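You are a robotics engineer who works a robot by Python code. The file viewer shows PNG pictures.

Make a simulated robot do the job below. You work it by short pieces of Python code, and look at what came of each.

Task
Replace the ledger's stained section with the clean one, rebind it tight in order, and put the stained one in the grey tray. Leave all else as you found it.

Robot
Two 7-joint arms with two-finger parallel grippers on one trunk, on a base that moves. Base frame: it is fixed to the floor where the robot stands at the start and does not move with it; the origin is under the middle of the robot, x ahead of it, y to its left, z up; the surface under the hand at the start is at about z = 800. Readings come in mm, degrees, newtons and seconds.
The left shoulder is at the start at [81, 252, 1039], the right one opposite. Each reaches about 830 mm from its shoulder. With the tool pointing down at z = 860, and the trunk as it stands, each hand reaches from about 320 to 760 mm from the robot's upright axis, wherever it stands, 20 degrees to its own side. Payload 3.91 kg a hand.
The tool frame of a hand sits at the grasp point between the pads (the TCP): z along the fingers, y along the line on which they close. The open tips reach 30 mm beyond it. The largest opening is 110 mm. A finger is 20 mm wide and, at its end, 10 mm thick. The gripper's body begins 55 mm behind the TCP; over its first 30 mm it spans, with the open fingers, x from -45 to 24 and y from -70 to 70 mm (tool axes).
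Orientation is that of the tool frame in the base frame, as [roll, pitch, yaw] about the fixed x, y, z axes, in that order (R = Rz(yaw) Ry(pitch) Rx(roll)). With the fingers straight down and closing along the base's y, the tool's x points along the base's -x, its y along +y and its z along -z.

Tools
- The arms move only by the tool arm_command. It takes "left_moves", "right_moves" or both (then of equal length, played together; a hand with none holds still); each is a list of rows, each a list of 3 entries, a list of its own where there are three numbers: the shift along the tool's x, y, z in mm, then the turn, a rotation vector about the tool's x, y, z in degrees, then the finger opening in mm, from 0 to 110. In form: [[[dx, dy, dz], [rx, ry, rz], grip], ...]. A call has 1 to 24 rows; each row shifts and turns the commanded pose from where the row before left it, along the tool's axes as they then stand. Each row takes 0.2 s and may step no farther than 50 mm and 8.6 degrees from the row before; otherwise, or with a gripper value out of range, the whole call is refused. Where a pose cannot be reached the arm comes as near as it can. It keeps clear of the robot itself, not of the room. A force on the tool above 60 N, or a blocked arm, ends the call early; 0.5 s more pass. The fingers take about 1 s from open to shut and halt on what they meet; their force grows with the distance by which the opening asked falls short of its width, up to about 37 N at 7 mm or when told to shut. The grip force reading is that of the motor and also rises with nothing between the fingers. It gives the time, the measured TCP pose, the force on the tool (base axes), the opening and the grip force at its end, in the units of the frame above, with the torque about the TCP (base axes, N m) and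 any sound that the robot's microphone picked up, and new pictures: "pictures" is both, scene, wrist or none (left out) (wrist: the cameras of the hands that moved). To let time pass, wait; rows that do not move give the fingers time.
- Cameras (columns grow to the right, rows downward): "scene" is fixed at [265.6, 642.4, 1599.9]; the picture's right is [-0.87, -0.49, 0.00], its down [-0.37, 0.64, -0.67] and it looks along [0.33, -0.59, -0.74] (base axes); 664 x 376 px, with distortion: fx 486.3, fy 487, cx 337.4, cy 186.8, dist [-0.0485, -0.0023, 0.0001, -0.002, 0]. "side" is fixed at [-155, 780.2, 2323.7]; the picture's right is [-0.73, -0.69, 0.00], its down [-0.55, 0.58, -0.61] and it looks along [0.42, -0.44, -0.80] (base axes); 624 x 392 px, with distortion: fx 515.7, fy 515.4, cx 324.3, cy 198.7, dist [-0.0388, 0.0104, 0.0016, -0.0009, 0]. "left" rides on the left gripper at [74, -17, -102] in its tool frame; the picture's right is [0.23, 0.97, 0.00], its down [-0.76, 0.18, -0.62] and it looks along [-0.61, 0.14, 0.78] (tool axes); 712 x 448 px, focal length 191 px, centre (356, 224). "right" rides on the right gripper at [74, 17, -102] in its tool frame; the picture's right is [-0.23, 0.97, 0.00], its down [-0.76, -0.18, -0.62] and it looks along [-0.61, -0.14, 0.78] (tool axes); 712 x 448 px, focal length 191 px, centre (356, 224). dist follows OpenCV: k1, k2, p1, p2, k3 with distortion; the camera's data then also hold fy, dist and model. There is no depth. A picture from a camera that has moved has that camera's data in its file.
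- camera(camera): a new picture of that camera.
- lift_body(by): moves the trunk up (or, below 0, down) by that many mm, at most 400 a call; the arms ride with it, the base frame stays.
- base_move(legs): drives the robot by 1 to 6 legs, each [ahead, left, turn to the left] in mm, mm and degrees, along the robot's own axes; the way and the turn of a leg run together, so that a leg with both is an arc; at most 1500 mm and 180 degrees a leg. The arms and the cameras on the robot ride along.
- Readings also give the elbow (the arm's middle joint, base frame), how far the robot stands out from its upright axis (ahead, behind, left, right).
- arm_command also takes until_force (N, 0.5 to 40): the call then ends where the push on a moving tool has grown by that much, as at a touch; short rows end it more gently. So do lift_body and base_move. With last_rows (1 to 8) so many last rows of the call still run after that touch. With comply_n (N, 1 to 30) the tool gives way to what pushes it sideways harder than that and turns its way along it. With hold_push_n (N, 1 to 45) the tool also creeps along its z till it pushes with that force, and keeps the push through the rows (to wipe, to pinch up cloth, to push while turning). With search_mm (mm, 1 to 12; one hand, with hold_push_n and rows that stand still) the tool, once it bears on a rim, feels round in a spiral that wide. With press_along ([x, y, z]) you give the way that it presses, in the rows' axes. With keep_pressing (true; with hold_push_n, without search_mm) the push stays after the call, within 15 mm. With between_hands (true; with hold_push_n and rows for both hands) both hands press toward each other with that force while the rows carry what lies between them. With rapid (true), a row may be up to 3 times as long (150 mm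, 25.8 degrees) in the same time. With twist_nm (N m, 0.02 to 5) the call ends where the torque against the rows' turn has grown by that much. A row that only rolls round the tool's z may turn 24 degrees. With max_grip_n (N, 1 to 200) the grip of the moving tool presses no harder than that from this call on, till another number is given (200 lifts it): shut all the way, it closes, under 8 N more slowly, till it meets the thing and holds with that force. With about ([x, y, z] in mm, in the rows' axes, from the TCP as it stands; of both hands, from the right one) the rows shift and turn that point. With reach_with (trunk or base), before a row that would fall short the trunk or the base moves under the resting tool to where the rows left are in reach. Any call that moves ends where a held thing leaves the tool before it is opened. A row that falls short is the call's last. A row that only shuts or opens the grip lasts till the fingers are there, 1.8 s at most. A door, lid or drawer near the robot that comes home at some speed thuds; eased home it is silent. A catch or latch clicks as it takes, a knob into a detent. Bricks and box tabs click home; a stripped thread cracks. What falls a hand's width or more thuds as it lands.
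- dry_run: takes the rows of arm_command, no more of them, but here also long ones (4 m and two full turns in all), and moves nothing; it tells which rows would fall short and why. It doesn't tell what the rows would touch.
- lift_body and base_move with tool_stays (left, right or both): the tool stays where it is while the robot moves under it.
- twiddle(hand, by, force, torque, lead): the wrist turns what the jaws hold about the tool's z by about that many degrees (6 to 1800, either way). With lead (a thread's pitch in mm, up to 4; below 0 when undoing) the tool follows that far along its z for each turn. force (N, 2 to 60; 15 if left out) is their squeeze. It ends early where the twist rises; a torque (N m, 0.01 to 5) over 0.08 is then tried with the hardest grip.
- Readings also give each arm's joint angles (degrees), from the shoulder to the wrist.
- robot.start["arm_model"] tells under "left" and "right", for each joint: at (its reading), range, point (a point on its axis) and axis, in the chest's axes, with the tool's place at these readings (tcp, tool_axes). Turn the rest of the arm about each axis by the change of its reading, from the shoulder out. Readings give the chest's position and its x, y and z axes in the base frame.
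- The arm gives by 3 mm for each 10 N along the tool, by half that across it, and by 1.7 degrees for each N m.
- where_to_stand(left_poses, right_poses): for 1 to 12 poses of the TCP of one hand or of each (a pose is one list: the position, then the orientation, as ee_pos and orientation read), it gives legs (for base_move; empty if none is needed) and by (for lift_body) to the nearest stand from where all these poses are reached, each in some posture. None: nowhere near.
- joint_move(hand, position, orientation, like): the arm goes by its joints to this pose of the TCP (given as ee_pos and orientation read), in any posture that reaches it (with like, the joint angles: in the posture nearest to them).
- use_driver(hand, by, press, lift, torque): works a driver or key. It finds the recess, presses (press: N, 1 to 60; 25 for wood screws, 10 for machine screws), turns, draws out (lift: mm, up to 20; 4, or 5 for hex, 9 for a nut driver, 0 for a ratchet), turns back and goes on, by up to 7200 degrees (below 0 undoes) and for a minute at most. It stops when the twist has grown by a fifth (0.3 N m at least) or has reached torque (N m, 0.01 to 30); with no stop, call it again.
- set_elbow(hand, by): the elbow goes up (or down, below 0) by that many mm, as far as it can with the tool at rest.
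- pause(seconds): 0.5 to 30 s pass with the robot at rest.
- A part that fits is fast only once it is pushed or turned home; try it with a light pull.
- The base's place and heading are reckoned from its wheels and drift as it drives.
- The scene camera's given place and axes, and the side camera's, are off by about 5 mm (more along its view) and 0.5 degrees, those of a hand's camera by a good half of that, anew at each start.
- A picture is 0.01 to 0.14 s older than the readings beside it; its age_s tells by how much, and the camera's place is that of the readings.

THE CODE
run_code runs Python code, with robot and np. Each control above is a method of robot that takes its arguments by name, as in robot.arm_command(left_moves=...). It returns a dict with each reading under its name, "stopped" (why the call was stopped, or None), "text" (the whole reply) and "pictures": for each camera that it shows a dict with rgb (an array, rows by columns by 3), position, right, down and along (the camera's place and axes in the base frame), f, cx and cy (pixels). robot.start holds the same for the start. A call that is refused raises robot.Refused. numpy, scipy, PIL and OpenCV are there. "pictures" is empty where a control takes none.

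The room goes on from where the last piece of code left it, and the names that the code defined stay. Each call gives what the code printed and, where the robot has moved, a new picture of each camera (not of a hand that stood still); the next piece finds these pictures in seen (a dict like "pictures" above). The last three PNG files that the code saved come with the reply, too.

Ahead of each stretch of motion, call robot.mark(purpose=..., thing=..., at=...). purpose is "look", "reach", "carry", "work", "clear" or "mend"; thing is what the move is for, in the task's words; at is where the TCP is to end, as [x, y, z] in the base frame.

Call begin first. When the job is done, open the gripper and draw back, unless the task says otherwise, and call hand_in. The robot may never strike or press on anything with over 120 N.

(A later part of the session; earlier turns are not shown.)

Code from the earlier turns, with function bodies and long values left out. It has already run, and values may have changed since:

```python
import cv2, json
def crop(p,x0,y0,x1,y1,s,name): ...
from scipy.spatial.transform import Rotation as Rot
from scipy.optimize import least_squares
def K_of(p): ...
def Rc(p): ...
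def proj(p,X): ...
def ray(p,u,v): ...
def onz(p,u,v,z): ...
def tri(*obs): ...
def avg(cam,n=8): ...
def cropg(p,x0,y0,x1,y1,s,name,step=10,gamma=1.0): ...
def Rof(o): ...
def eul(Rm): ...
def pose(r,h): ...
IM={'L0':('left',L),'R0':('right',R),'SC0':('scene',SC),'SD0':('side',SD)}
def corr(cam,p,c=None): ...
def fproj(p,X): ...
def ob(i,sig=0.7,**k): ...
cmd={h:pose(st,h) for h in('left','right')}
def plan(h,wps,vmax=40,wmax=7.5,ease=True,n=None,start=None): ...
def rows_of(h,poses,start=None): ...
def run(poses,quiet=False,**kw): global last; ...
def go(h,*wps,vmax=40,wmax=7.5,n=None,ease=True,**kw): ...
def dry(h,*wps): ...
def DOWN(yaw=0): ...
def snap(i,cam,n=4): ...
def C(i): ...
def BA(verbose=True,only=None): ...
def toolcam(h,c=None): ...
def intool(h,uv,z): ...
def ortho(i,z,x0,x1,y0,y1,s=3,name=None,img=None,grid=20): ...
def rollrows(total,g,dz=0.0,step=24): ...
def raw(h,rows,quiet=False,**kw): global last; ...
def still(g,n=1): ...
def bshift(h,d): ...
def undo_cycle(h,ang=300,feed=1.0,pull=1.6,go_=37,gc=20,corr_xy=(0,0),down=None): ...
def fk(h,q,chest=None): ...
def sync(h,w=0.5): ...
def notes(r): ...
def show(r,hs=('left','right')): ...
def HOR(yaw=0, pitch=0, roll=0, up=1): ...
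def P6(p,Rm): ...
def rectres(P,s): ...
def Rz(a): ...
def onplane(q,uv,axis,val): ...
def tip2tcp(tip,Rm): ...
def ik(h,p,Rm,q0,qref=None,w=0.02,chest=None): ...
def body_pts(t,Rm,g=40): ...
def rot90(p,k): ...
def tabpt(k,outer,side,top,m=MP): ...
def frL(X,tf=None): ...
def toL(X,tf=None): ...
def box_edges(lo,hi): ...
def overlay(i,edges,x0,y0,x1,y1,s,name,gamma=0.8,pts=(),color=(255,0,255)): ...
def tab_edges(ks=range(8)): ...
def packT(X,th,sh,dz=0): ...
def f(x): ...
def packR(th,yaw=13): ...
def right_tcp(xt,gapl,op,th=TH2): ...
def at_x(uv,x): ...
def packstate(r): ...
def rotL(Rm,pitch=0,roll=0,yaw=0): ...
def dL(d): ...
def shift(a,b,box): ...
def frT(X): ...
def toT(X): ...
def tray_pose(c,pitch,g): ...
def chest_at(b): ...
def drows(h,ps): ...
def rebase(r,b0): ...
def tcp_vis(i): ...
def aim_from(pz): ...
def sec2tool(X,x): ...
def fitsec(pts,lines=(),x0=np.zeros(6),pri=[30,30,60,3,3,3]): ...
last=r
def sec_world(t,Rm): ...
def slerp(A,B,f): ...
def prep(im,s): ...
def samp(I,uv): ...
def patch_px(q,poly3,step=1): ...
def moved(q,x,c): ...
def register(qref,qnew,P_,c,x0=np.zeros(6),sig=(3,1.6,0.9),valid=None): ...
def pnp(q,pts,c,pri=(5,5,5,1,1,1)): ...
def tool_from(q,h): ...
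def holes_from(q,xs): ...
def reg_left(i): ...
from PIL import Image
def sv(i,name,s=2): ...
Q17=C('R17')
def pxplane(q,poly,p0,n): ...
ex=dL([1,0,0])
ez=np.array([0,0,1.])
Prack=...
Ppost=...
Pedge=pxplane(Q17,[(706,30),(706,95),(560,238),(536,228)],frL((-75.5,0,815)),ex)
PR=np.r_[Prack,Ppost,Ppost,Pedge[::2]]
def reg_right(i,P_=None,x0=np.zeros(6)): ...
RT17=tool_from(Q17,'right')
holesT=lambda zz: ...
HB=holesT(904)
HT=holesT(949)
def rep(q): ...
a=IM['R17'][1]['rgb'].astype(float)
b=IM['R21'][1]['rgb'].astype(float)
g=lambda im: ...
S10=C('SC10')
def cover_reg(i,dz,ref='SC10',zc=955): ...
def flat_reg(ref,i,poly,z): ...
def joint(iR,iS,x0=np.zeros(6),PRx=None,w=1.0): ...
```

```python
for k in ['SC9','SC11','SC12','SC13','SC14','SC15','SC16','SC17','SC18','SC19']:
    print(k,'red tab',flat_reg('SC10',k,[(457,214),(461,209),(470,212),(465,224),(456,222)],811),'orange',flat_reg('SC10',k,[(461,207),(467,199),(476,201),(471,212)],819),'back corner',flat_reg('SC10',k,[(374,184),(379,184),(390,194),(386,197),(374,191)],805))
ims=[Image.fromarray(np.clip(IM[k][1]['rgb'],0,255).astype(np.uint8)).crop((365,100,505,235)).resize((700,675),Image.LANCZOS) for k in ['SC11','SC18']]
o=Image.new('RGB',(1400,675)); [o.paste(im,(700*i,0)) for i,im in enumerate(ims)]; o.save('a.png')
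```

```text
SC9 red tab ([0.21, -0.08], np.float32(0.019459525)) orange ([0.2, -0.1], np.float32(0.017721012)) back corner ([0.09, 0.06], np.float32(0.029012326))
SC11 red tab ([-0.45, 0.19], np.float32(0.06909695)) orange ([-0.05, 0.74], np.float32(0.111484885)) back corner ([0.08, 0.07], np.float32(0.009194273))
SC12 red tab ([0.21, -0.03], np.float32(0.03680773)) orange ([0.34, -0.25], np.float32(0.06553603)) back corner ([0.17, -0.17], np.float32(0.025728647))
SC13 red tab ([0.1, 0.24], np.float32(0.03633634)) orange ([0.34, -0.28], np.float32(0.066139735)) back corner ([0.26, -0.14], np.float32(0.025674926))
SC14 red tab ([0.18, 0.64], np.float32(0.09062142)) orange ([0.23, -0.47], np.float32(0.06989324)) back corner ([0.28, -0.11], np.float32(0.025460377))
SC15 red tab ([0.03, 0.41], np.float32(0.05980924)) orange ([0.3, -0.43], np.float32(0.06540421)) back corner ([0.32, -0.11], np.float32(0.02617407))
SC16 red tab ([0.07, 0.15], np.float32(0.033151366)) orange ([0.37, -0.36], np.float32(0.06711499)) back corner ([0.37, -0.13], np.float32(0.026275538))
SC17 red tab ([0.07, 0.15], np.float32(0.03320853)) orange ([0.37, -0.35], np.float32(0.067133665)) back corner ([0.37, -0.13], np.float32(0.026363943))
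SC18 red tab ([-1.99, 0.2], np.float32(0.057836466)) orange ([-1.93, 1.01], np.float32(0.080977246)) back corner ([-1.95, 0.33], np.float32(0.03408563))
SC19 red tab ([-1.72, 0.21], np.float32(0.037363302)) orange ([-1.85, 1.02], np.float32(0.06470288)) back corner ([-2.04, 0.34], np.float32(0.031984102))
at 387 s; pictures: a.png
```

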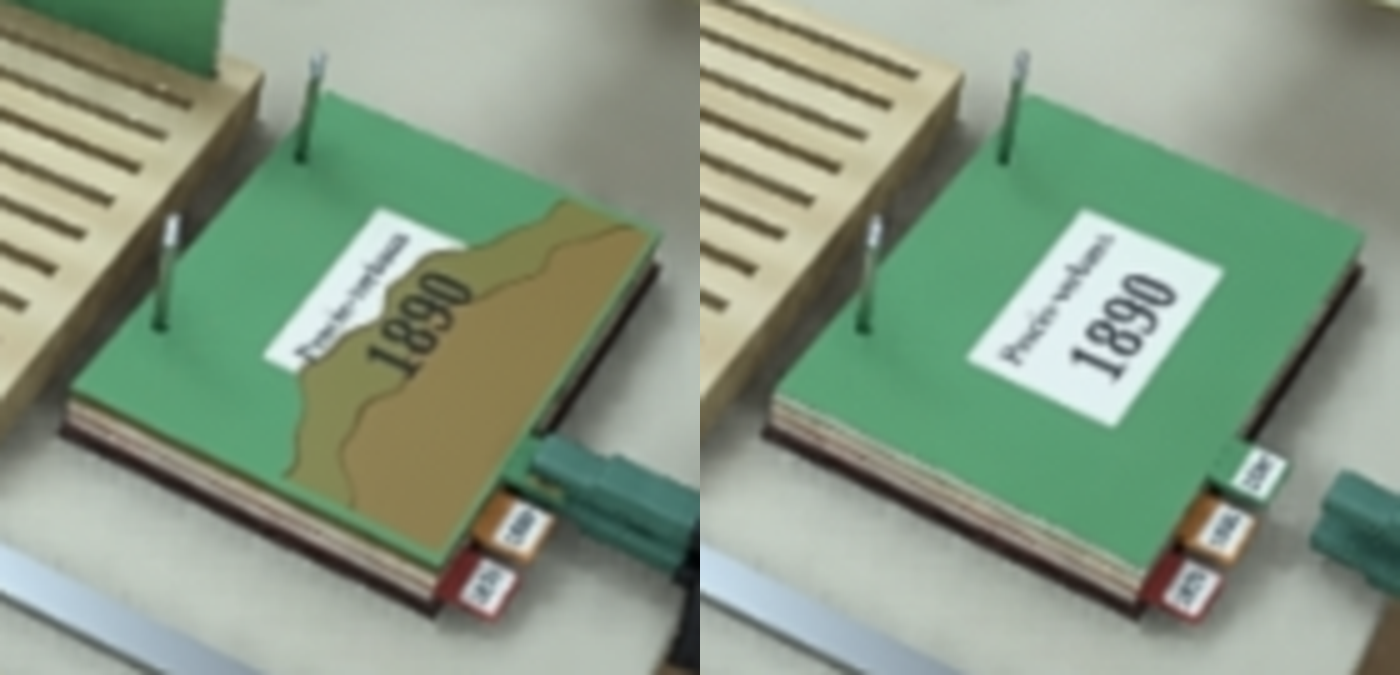

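```python
def post_u(i,k,z0=838,z1=868):
    q=C(i); im=q['rgb'].astype(float).mean(2); out=[]
    for z in np.arange(z0,z1,2.):
        d=np.arange(-9,9.1,0.25); X=frL(np.c_[91+d,np.full(len(d),70*k),np.full(len(d),z)]); uv=fproj(q,X)
        v=cv2.remap(im.astype(np.float32),uv[:,0].astype(np.float32)[None],uv[:,1].astype(np.float32)[None],cv2.INTER_CUBIC)[0]
        out.append(v)
    v=np.mean(out,0); bg=np.linspace(v[:6].mean(),v[-6:].mean(),len(v)); w=np.clip(bg-v,0,None)**2
    return (w*d).sum()/w.sum()
for i in ['SC11','SC18']: print(i,[round(post_u(i,k,836,856),2) for k in (1,-1)])
print('left back corner',flat_reg('SC11','SC18',[(374,184),(379,184),(390,194),(386,197),(374,191)],805))
print('front left corner',flat_reg('SC11','SC18',[(440,216),(452,216),(454,226),(438,222)],803))
print('front right corner',flat_reg('SC11','SC18',[(495,151),(502,150),(492,170),(487,166)],803))
print('left post',flat_reg('SC11','SC18',[(396,140),(404,140),(403,152),(395,152)],885))
print('right post',flat_reg('SC11','SC18',[(424,107),(433,107),(432,117),(424,117)],885))
print('left post base',flat_reg('SC11','SC18',[(393,158),(402,158),(401,170),(393,170)],833))
print('right post base',flat_reg('SC11','SC18',[(423,127),(430,127),(429,136),(421,136)],833))
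q,x,e,a=reg_right('R21',np.r_[Ppost,Ppost,Pedge[::2]],x0=[1,-4,0,0,0,0]); print(x,e,a); rep(q)
```

```text
SC11 [np.float64(-1.25), np.float64(-0.8)]
SC18 [np.float64(-3.34), np.float64(-2.74)]
left back corner ([-1.92, 0.26], np.float32(0.031006768))
front left corner ([-1.6, 0.05], np.float32(0.036641534))
front right corner ([-1.76, -0.4], np.float32(0.051899474))
left post ([-1.32, -0.31], np.float32(0.09910821))
right post ([-1.63, -0.45], np.float32(0.024146462))
left post base ([-1.87, 0.3], np.float32(0.026121384))
right post base ([-1.57, -1.14], np.float32(0.03893983))
[ 2.1 -4.  -0.4  0.2  0.4 -0.2] 0.081582434 0.1996347
tcp [-55.51, -15.81, 939.48] bottom [[93.09, 71.59, 908.67], [92.96, -68.41, 908.56]] top [[93.28, 71.56, 953.67], [93.16, -68.44, 953.56]]
at 387 s; pictures: none, as the robot has not moved
```

```python
robot.mark(purpose='carry',thing='upper sections and front cover onto the posts',at=[364,-170,868])
def pack_move(d,pitch=0,roll=0,yaw=0,piv=(148.6,17.5,-20)):
    p,Rm=cmd['right']; c=p+dL(piv); Rn=rotL(Rm,pitch,roll,yaw)
    return (c+(Rn@Rm.T)@(p-c)+dL(d),Rn)
T1=pack_move([-1.6,-1.45,-11],pitch=0.25,yaw=0.05)
ps=plan('right',[T1],vmax=5); r=run({'right':ps+[ps[-1]]*2},quiet=True); packstate(r)
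snap('R22','right'); snap('SC20','scene'); snap('L41','left')
q,x,e,a=reg_right('R22',np.r_[Ppost,Ppost,Pedge[::2]],x0=[2,-4,0,0,0,0]); print(x,e,a); rep(q)
print(joint('R22','SC20',[-2,0,-5,0,0,0],Prack))
sv('R22','a.png')
Image.fromarray(np.clip(IM['L41'][1]['rgb'],0,255).astype(np.uint8)).crop((300,40,460,160)).resize((1280,960),Image.LANCZOS).save('b.png')
```

```text
tcp [-56.8 -13.5 932.2] yaw,pitch,roll [0.11, 3.43, -0.28] F [  0.4  -0.3 -15.4] T [-0.25, 1.07, 0.03] open 45.3 36.4
[ 0.2 -4.   1.7 -0.   0.6 -0.4] 0.061660618 0.19529179
tcp [-57.66, -16.25, 933.23] bottom [[91.09, 70.32, 900.83], [90.31, -69.68, 901.31]] top [[91.65, 70.48, 945.82], [90.88, -69.52, 946.31]]
([-1.94, 0.56, -3.29, -0.14, 0.19, -0.24], np.float32(0.033916604), np.float32(0.025045883))
at 392 s; pictures: scene, right, side, a.png, b.png
```

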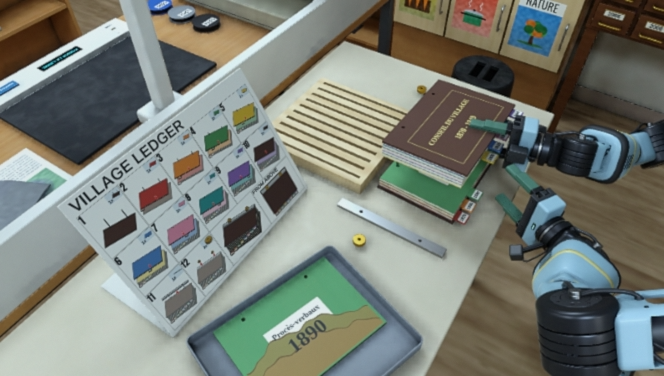

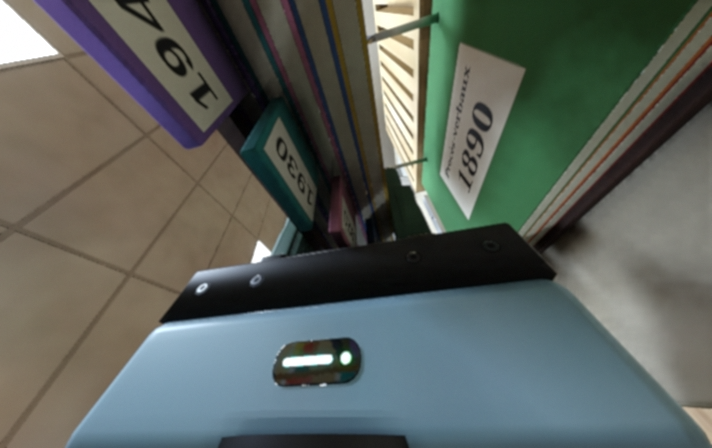

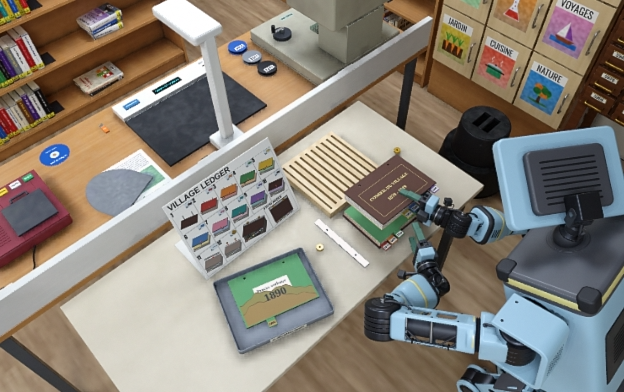

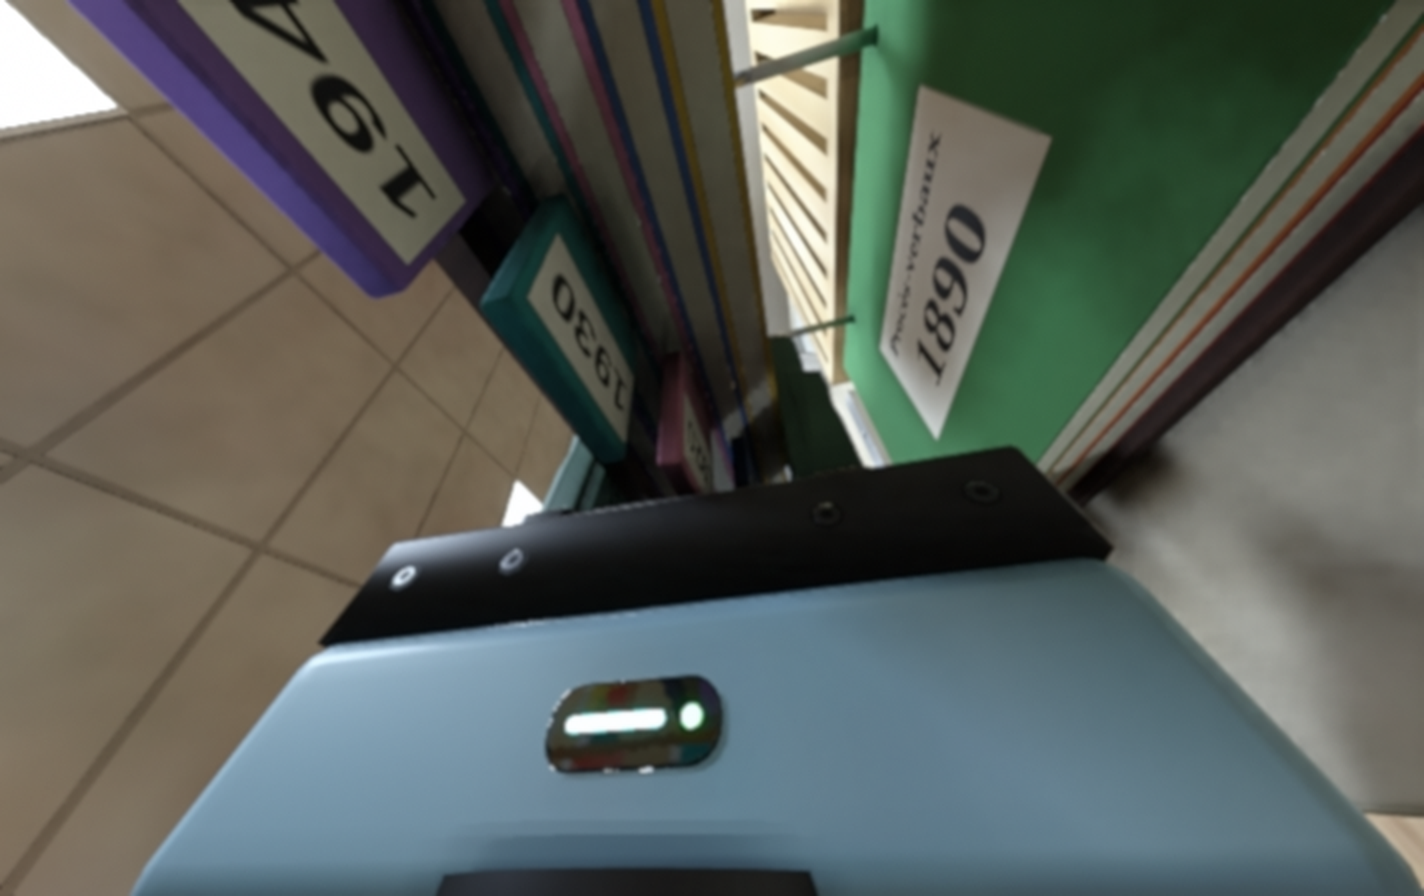

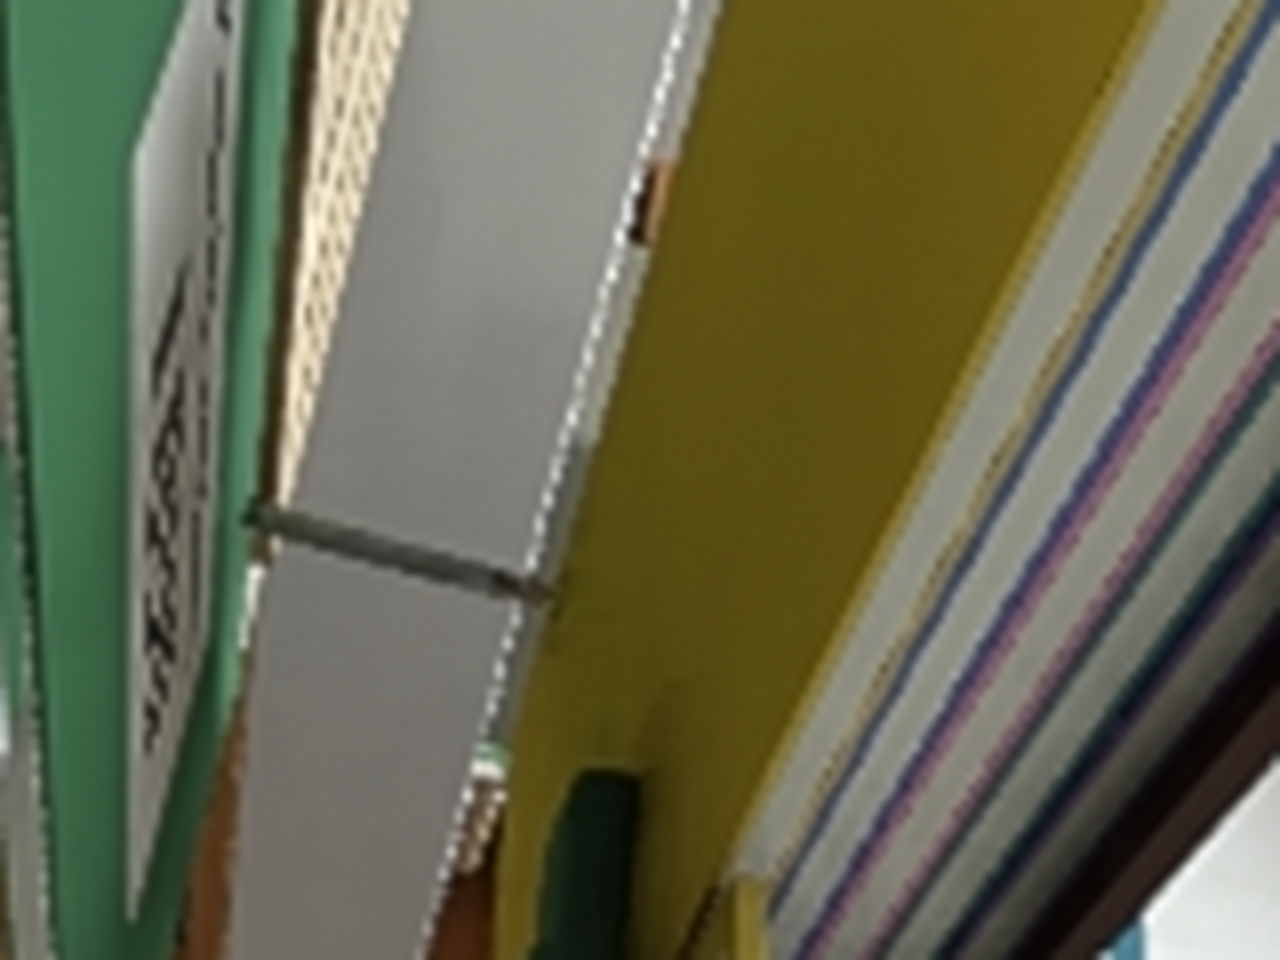

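```python
T1=pack_move([0.1,-0.35,-3],yaw=0.2,pitch=-0.1)
ps=plan('right',[T1,(T1[0]+[0,0,-10],T1[1])],vmax=3); r=run({'right':ps+[ps[-1]]*2},quiet=True); packstate(r)
snap('R23','right'); snap('SC21','scene')
print(joint('R23','SC21',[-2,0,-16,0,0,0],Prack))
```

```text
tcp [-56.2 -13.  918.8] yaw,pitch,roll [0.22, 3.35, -0.16] F [ -0.2  -0.7 -15.5] T [-0.29, 1.01, 0.03] open 45.3 36.8
([-1.68, -0.14, -17.36, 0.06, 0.06, -0.17], np.float32(0.05933053), np.float32(0.042220578))
at 398 s; pictures: scene, right, side
```

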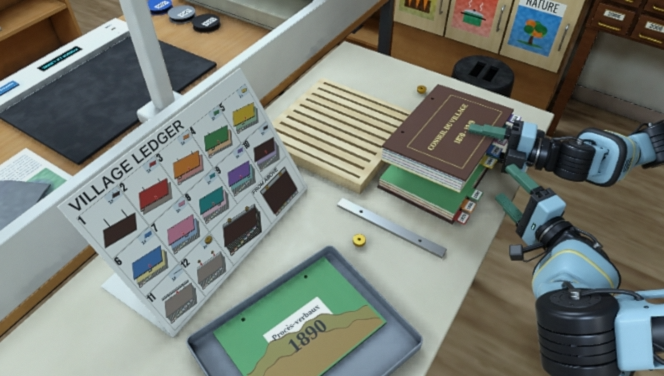

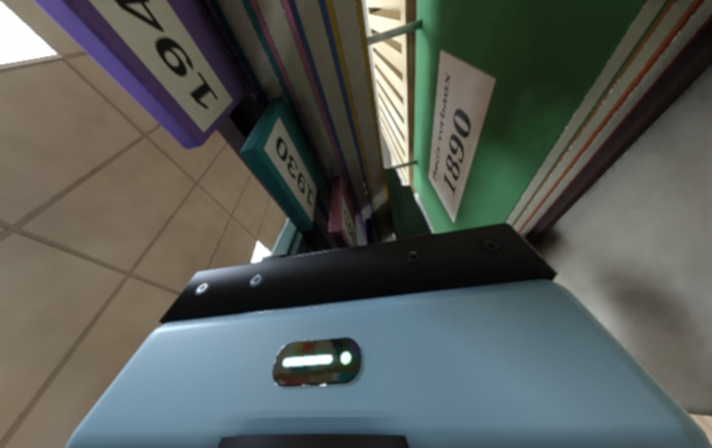

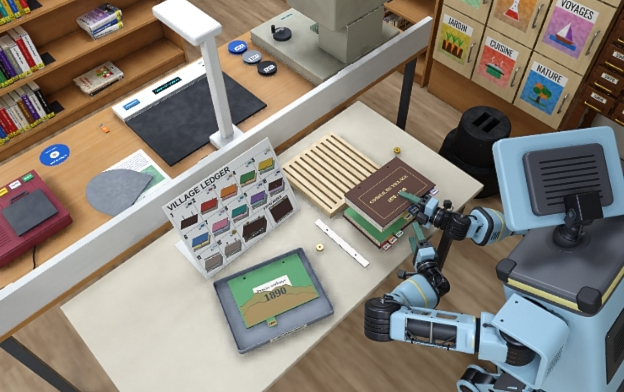

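```python
p,Rm=cmd['right']; print(p,eul(Rm))
ps=plan('right',[(p+[0,0,-38]+dL([-0.2,0,0]),Rm)],vmax=4); r=run({'right':ps+[ps[-1]]*2},quiet=True,until_force=6); print(r['stopped']); packstate(r)
snap('R24','right'); snap('SC22','scene'); sv('SC22','a.png')
print('red tab',flat_reg('SC10','SC22',[(457,214),(461,209),(470,212),(465,224),(456,222)],811),'back corner',flat_reg('SC10','SC22',[(374,184),(379,184),(390,194),(386,197),(374,191)],805))
```

```text
[ 363.7 -173.4  918.9] [-91.2   0.6 -81.1]
None
tcp [-57.4 -13.6 884. ] yaw,pitch,roll [0.31, 0.65, 0.16] F [ 0.1 -2.8 -2.5] T [-0.13, -0.27, -0.02] open 45.3 37.7
red tab ([-1.46, 0.11], np.float32(0.037172467)) back corner ([-1.76, 0.47], np.float32(0.03243397))
at 405 s; pictures: scene, right, side, a.png
```

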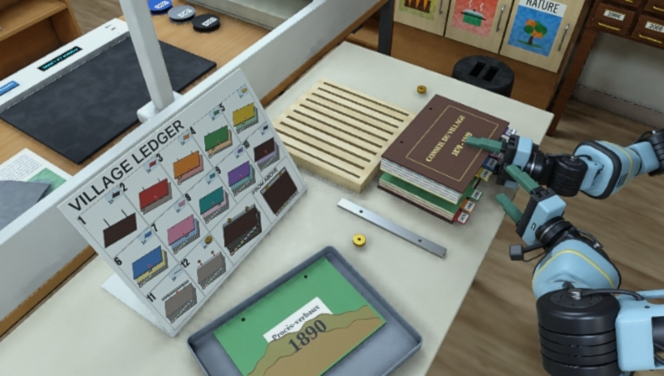

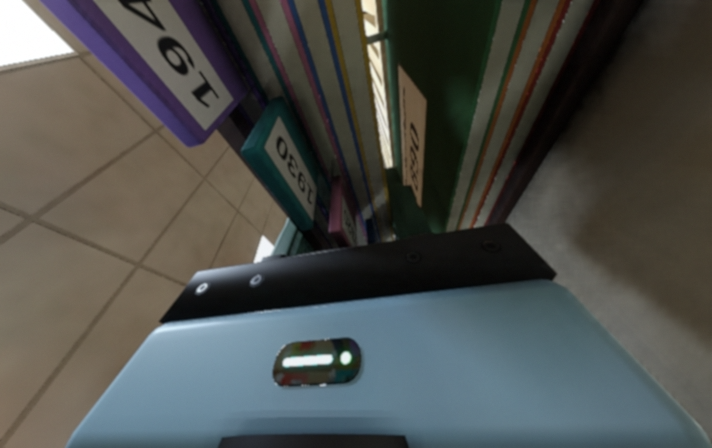

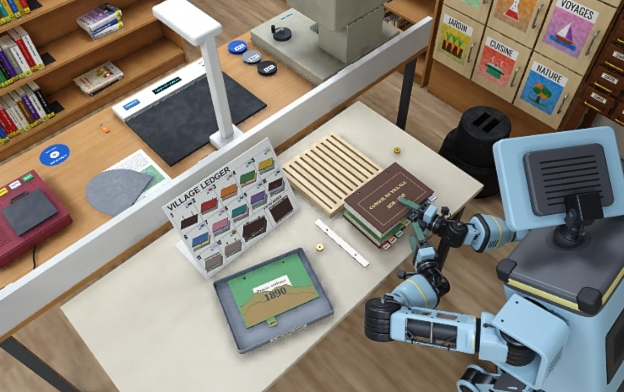

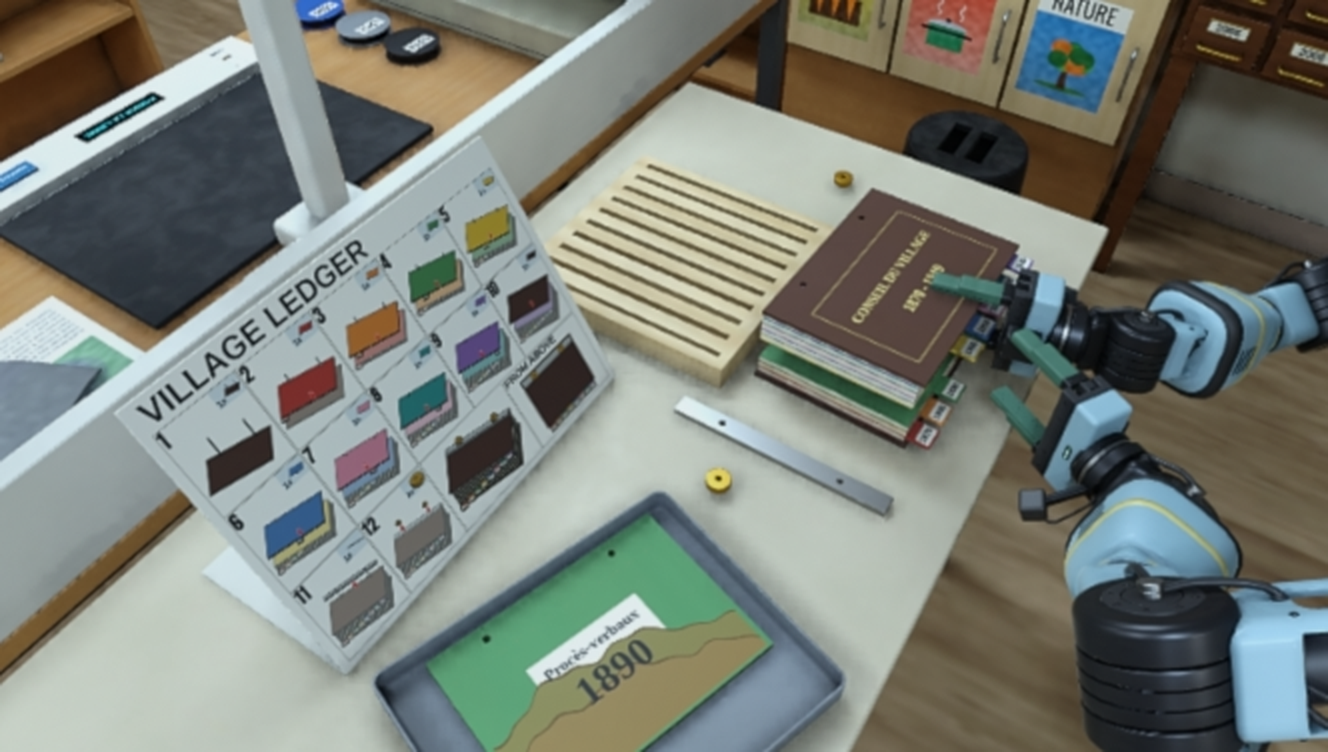

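```python
def blob(i,uv,dark=True,r=4):
    im=IM[i][1]['rgb'].astype(float).mean(2); u,v=int(round(uv[0])),int(round(uv[1])); p=im[v-r:v+r+1,u-r:u+r+1]
    bg=np.median(p); w=np.clip((bg-p) if dark else (p-bg),0,None); w=np.clip(w-0.25*w.max(),0,None); yy,xx=np.mgrid[-r:r+1,-r:r+1]
    return np.array([u+(w*xx).sum()/w.sum(),v+(w*yy).sum()/w.sum()])
H_={'SC9':[(400,140.5),(429.5,106.5)],'SC10':[(402.5,125.5),(432.5,92)],'SC19':[(403,123.5),(433,90.5)],'SC21':[(400.5,133),(430.5,99)],'SC22':[(401,142),(430,108.5)]}
Zh={'SC9':905.5,'SC10':949,'SC19':954.3,'SC21':931.6,'SC22':904}
for k,v in H_.items():
    uv=[blob(k,u,r=3) for u in v]; print(k,np.round(uv,2).tolist(),[toL(onz(C(k),u,Zh[k])).round(2).tolist() for u in uv])
ims=[Image.fromarray((np.clip(IM[k][1]['rgb']/255,0,1)**0.7*255).astype(np.uint8)).crop((375,90,445,185)).resize((490,665),Image.BICUBIC) for k in ['SC9','SC22','SC18']]
o=Image.new('RGB',(1470,665)); [o.paste(im,(490*i,0)) for i,im in enumerate(ims)]; o.save('a.png')
print(fproj(C('SC18'),frL([(89.2,70,895),(89.2,-70,895),(89.2,70,904),(89.2,-70,904)])).round(2).tolist())
snap('L42','left'); sv('L42','b.png')
```

```text
Traceback (most recent call last):
  File "code99", line 8, in <module>
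    uv=[blob(k,u,r=3) for u in v]; print(k,np.round(uv,2).tolist(),[toL(onz(C(k),u,Zh[k])).round(2).tolist() for u in uv])
                                                                        ~~~^^^^^^^^^^^^^^
TypeError: onz() missing 1 required positional argument: 'z'
at 405 s; pictures: none, as the robot has not moved
```

```python
for k,v in H_.items():
    uv=[blob(k,u,r=3) for u in v]; print(k,np.round(uv,2).tolist(),[toL(onz(C(k),u[0],u[1],Zh[k])).round(2).tolist() for u in uv])
ims=[Image.fromarray((np.clip(IM[k][1]['rgb']/255,0,1)**0.7*255).astype(np.uint8)).crop((375,90,445,185)).resize((490,665),Image.BICUBIC) for k in ['SC9','SC22','SC18']]
o=Image.new('RGB',(1470,665)); [o.paste(im,(490*i,0)) for i,im in enumerate(ims)]; o.save('a.png')
print(fproj(C('SC18'),frL([(89.2,70,895),(89.2,-70,895),(89.2,70,904),(89.2,-70,904)])).round(2).tolist())
snap('L42','left'); sv('L42','b.png'); sv('R24','c.png')
```

```text
SC9 [[400.07, 140.29], [429.37, 106.56]] [[89.08, 71.07, 906.43], [89.14, -69.7, 906.43]]
SC10 [[402.39, 125.26], [432.36, 91.67]] [[88.16, 72.36, 949.93], [88.21, -68.36, 949.93]]
SC19 [[402.56, 123.48], [432.87, 90.26]] [[88.07, 72.98, 955.23], [87.08, -66.81, 955.23]]
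SC21 [[402.03, 131.57], [431.93, 98.28]] [[87.23, 71.64, 932.53], [86.21, -68.11, 932.53]]
SC22 [[401.05, 141.59], [430.22, 108.41]] [[86.02, 71.94, 904.93], [85.11, -66.5, 904.93]]
[[399.7, 143.92], [428.67, 110.37], [400.14, 140.84], [429.25, 107.31]]
at 408 s; pictures: a.png, b.png, c.png
```

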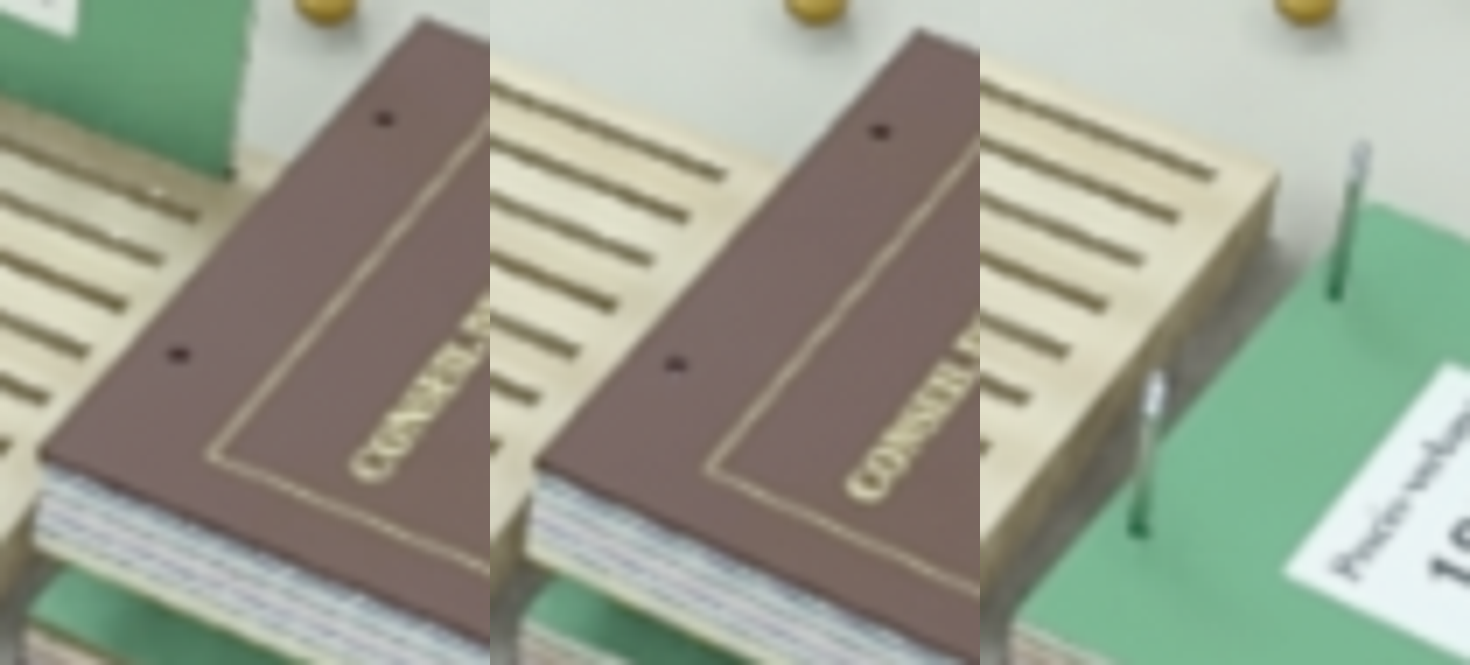

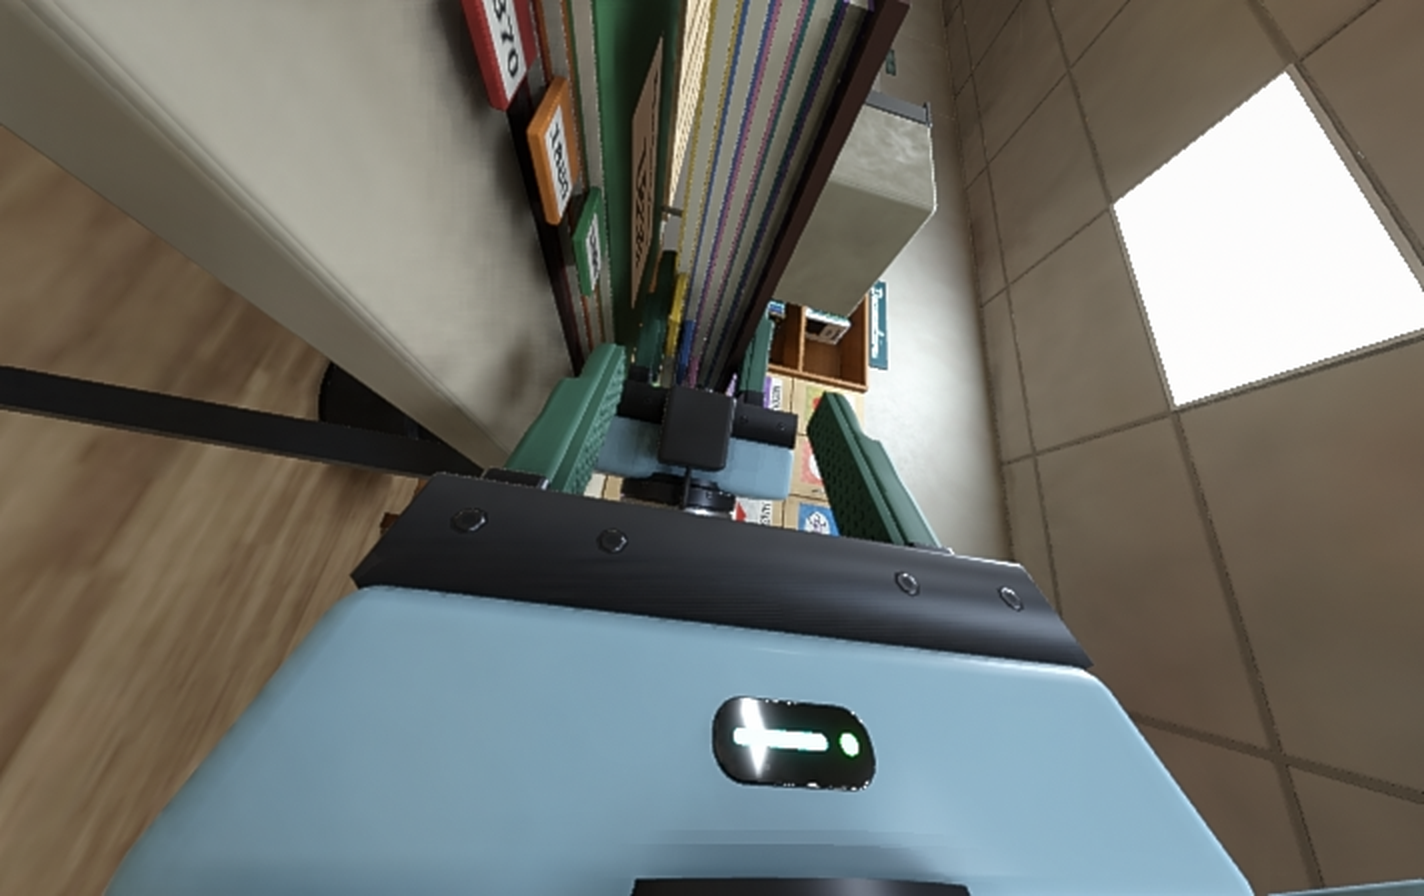

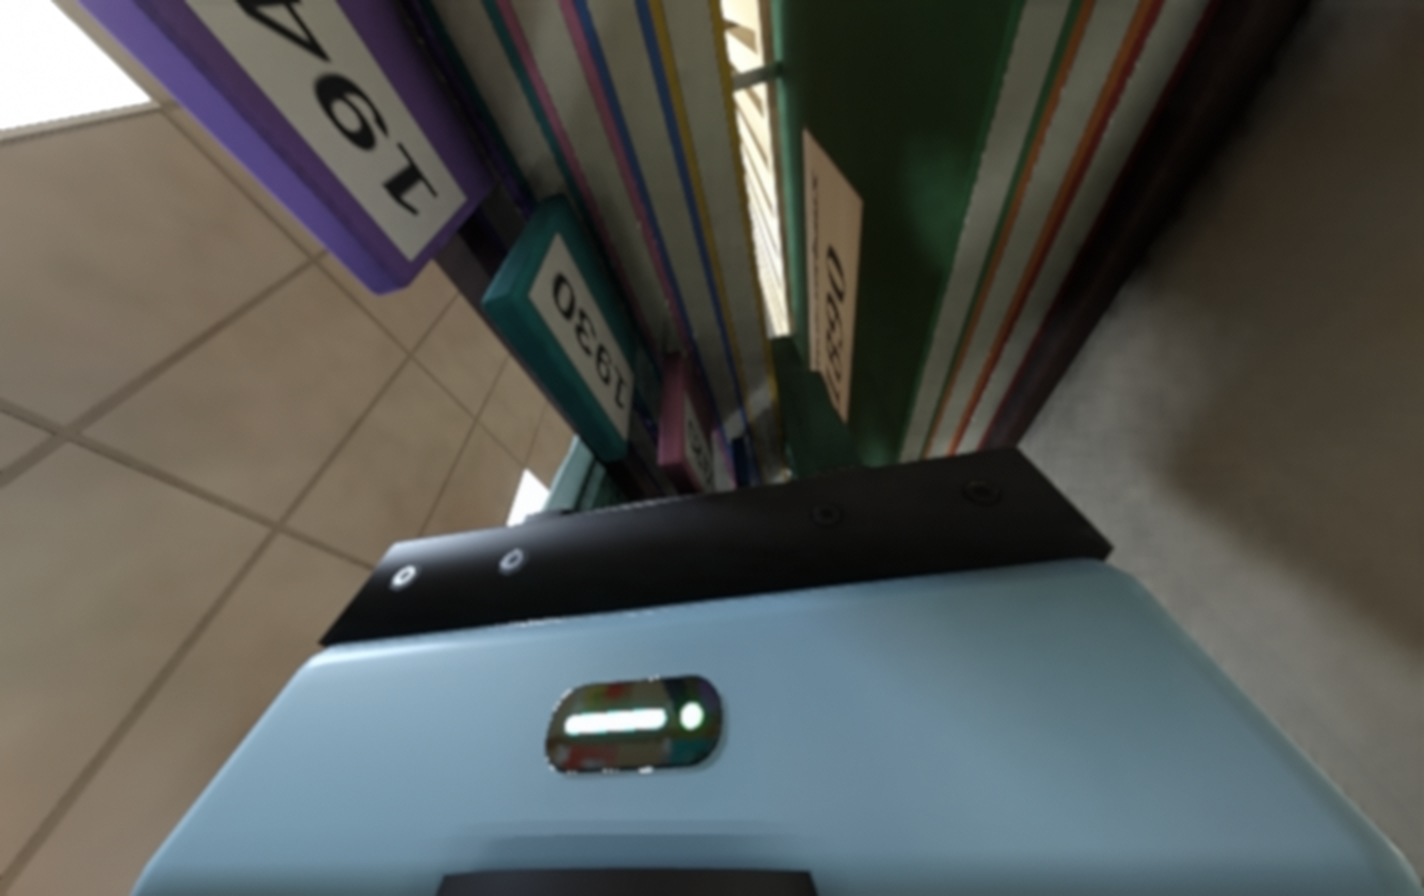

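```python
robot.mark(purpose='mend',thing='upper sections wedged on the posts',at=[365,-171,890])
T1=pack_move([0.2,-0.7,5.5],pitch=1.9,piv=(148.6,17.5,-5))
print(T1[0]-cmd['right'][0])
ps=plan('right',[T1],vmax=3); r=run({'right':ps+[ps[-1]]*2},quiet=True); print(r['stopped']); packstate(r)
snap('R25','right'); snap('SC23','scene'); sv('SC23','a.png')
print('red tab',flat_reg('SC10','SC23',[(457,214),(461,209),(470,212),(465,224),(456,222)],811),'back corner',flat_reg('SC10','SC23',[(374,184),(379,184),(390,194),(386,197),(374,191)],805))
```

```text
[ 0.4 -0.7 10.4]
None
tcp [-56.2 -13.4 891. ] yaw,pitch,roll [0.33, 4.1, -0.02] F [ -0.7   0.  -10.7] T [0.01, 0.43, 0.0] open 45.3 36.6
red tab ([-1.48, 0.16], np.float32(0.036973603)) back corner ([-1.82, 0.49], np.float32(0.027348833))
at 412 s; pictures: scene, right, side, a.png
```

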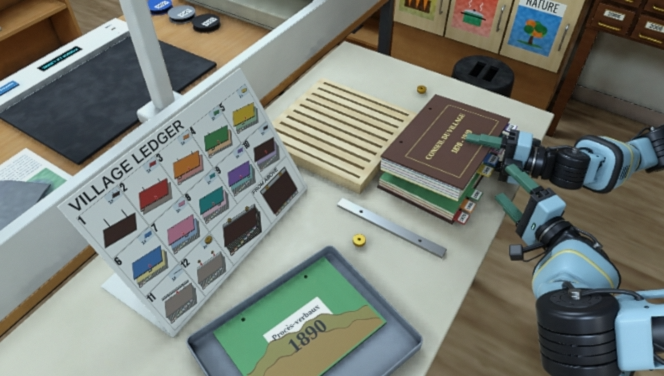

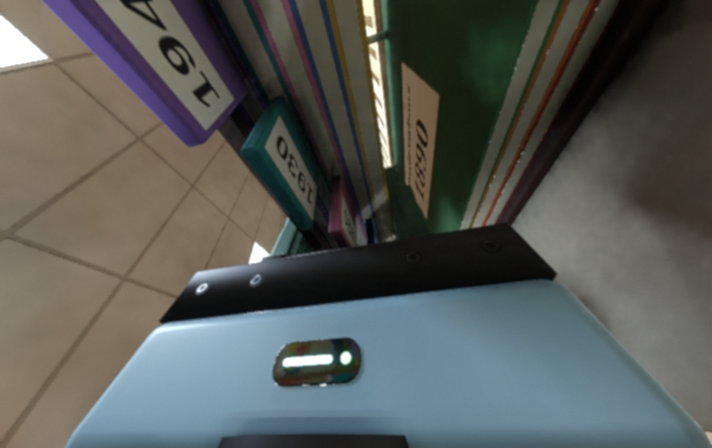

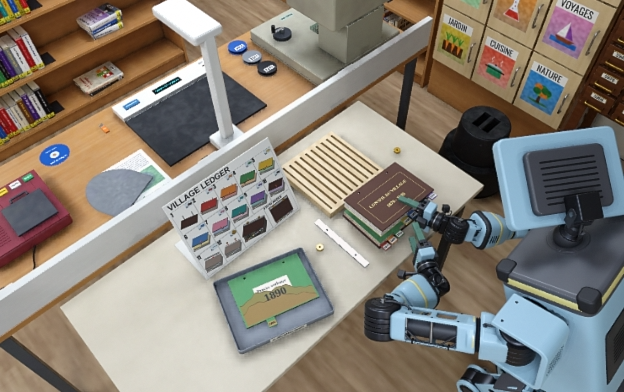

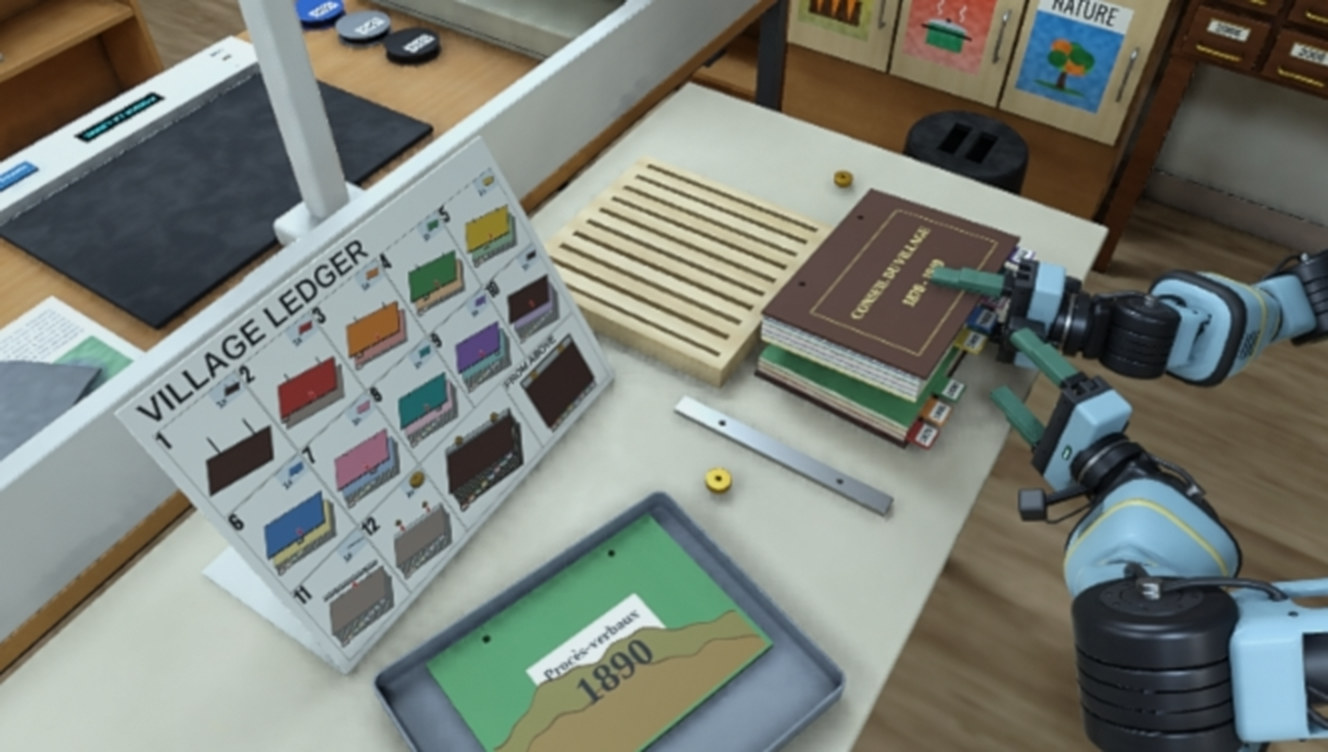

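```python
def cover6(ref,i,zc,pitch0,prior=None):
    qr=C(ref); qn=C(i); n=dL([np.sin(np.radians(pitch0)),0,np.cos(np.radians(pitch0))]); c=frL((91,0,zc))
    X=[]
    for x in np.arange(-70,112,1.5):
        for y in np.arange(-134,135,1.5):
            if x<-15 and abs(y+14)<32: continue
            X.append((x,y,zc+(91-x)*np.tan(np.radians(pitch0))))
    X=np.array(X); X=X[(X[:,1]<126)&(X[:,0]<103)&(X[:,1]>-126)]; Pc=frL(X); x=np.zeros(6); x[:]=prior
    for s_ in (2,1,0.6):
        A=samp(prep(qr['rgb'],s_),fproj(qr,Pc)); I=prep(qn['rgb'],s_)
        def f(x):
            Rr=Rot.from_rotvec(np.radians(dL(x[3:]))).as_matrix()
            return np.r_[(samp(I,fproj(qn,(Pc-c)@Rr.T+c+dL(x[:3])))-A).ravel(),0.3*(x[2]-prior[2])*np.ones(400)]
        s=least_squares(lambda u:f(x+u-1),np.ones(6),diff_step=0.03,loss='soft_l1',f_scale=0.04); x=x+s.x-1
    return x.round(2).tolist(),np.sqrt(np.mean(f(x)**2))
print('9->23',cover6('SC9','SC23',905.5,3,[-2,0,-3,0,1,0]))
print('9->22',cover6('SC9','SC22',905.5,3,[-2,0,-2,0,-2,0]))
print('9->10',cover6('SC9','SC10',905.5,3,[0,0,43.3,0,0,0]))
for k in ['SC23']:
    uv=[blob(k,u,r=3) for u in H_['SC22']]; print(k,np.round(uv,2).tolist(),[toL(onz(C(k),u[0],u[1],902.5)).round(2).tolist() for u in uv])
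for k in range(5,10): print(k, IM['SC%d'%k][1].keys() if k==5 else '')
ims=[Image.fromarray((np.clip(IM[k][1]['rgb']/255,0,1)**0.7*255).astype(np.uint8)).crop((375,90,445,185)).resize((350,475),Image.BICUBIC) for k in ['SC5','SC6','SC7','SC8','SC9','SC22','SC23','SC18']]
o=Image.new('RGB',(1400,950)); [o.paste(im,(350*(i%4),475*(i//4))) for i,im in enumerate(ims)]; o.save('a.png')
```

```text
9->23 ([-1.9, 0.86, -3.0, 0.25, 1.14, -0.02], np.float64(0.017525671947448834))
9->22 ([-3.52, 1.59, -2.0, 0.27, -2.42, -0.06], np.float64(0.020397716294477754))
9->10 ([-0.91, 1.48, 43.3, 0.02, 0.29, -0.02], np.float64(0.04065793232834605))
SC23 [[400.65, 141.53], [429.81, 108.31]] [[87.48, 70.73, 903.43], [86.71, -68.13, 903.43]]
5 dict_keys(['position', 'right', 'down', 'along', 'f', 'cx', 'cy', 'fy', 'dist', 'model', 'age_s', 'rgb'])
6 
7 
8 
9
at 412 s; pictures: a.png
```

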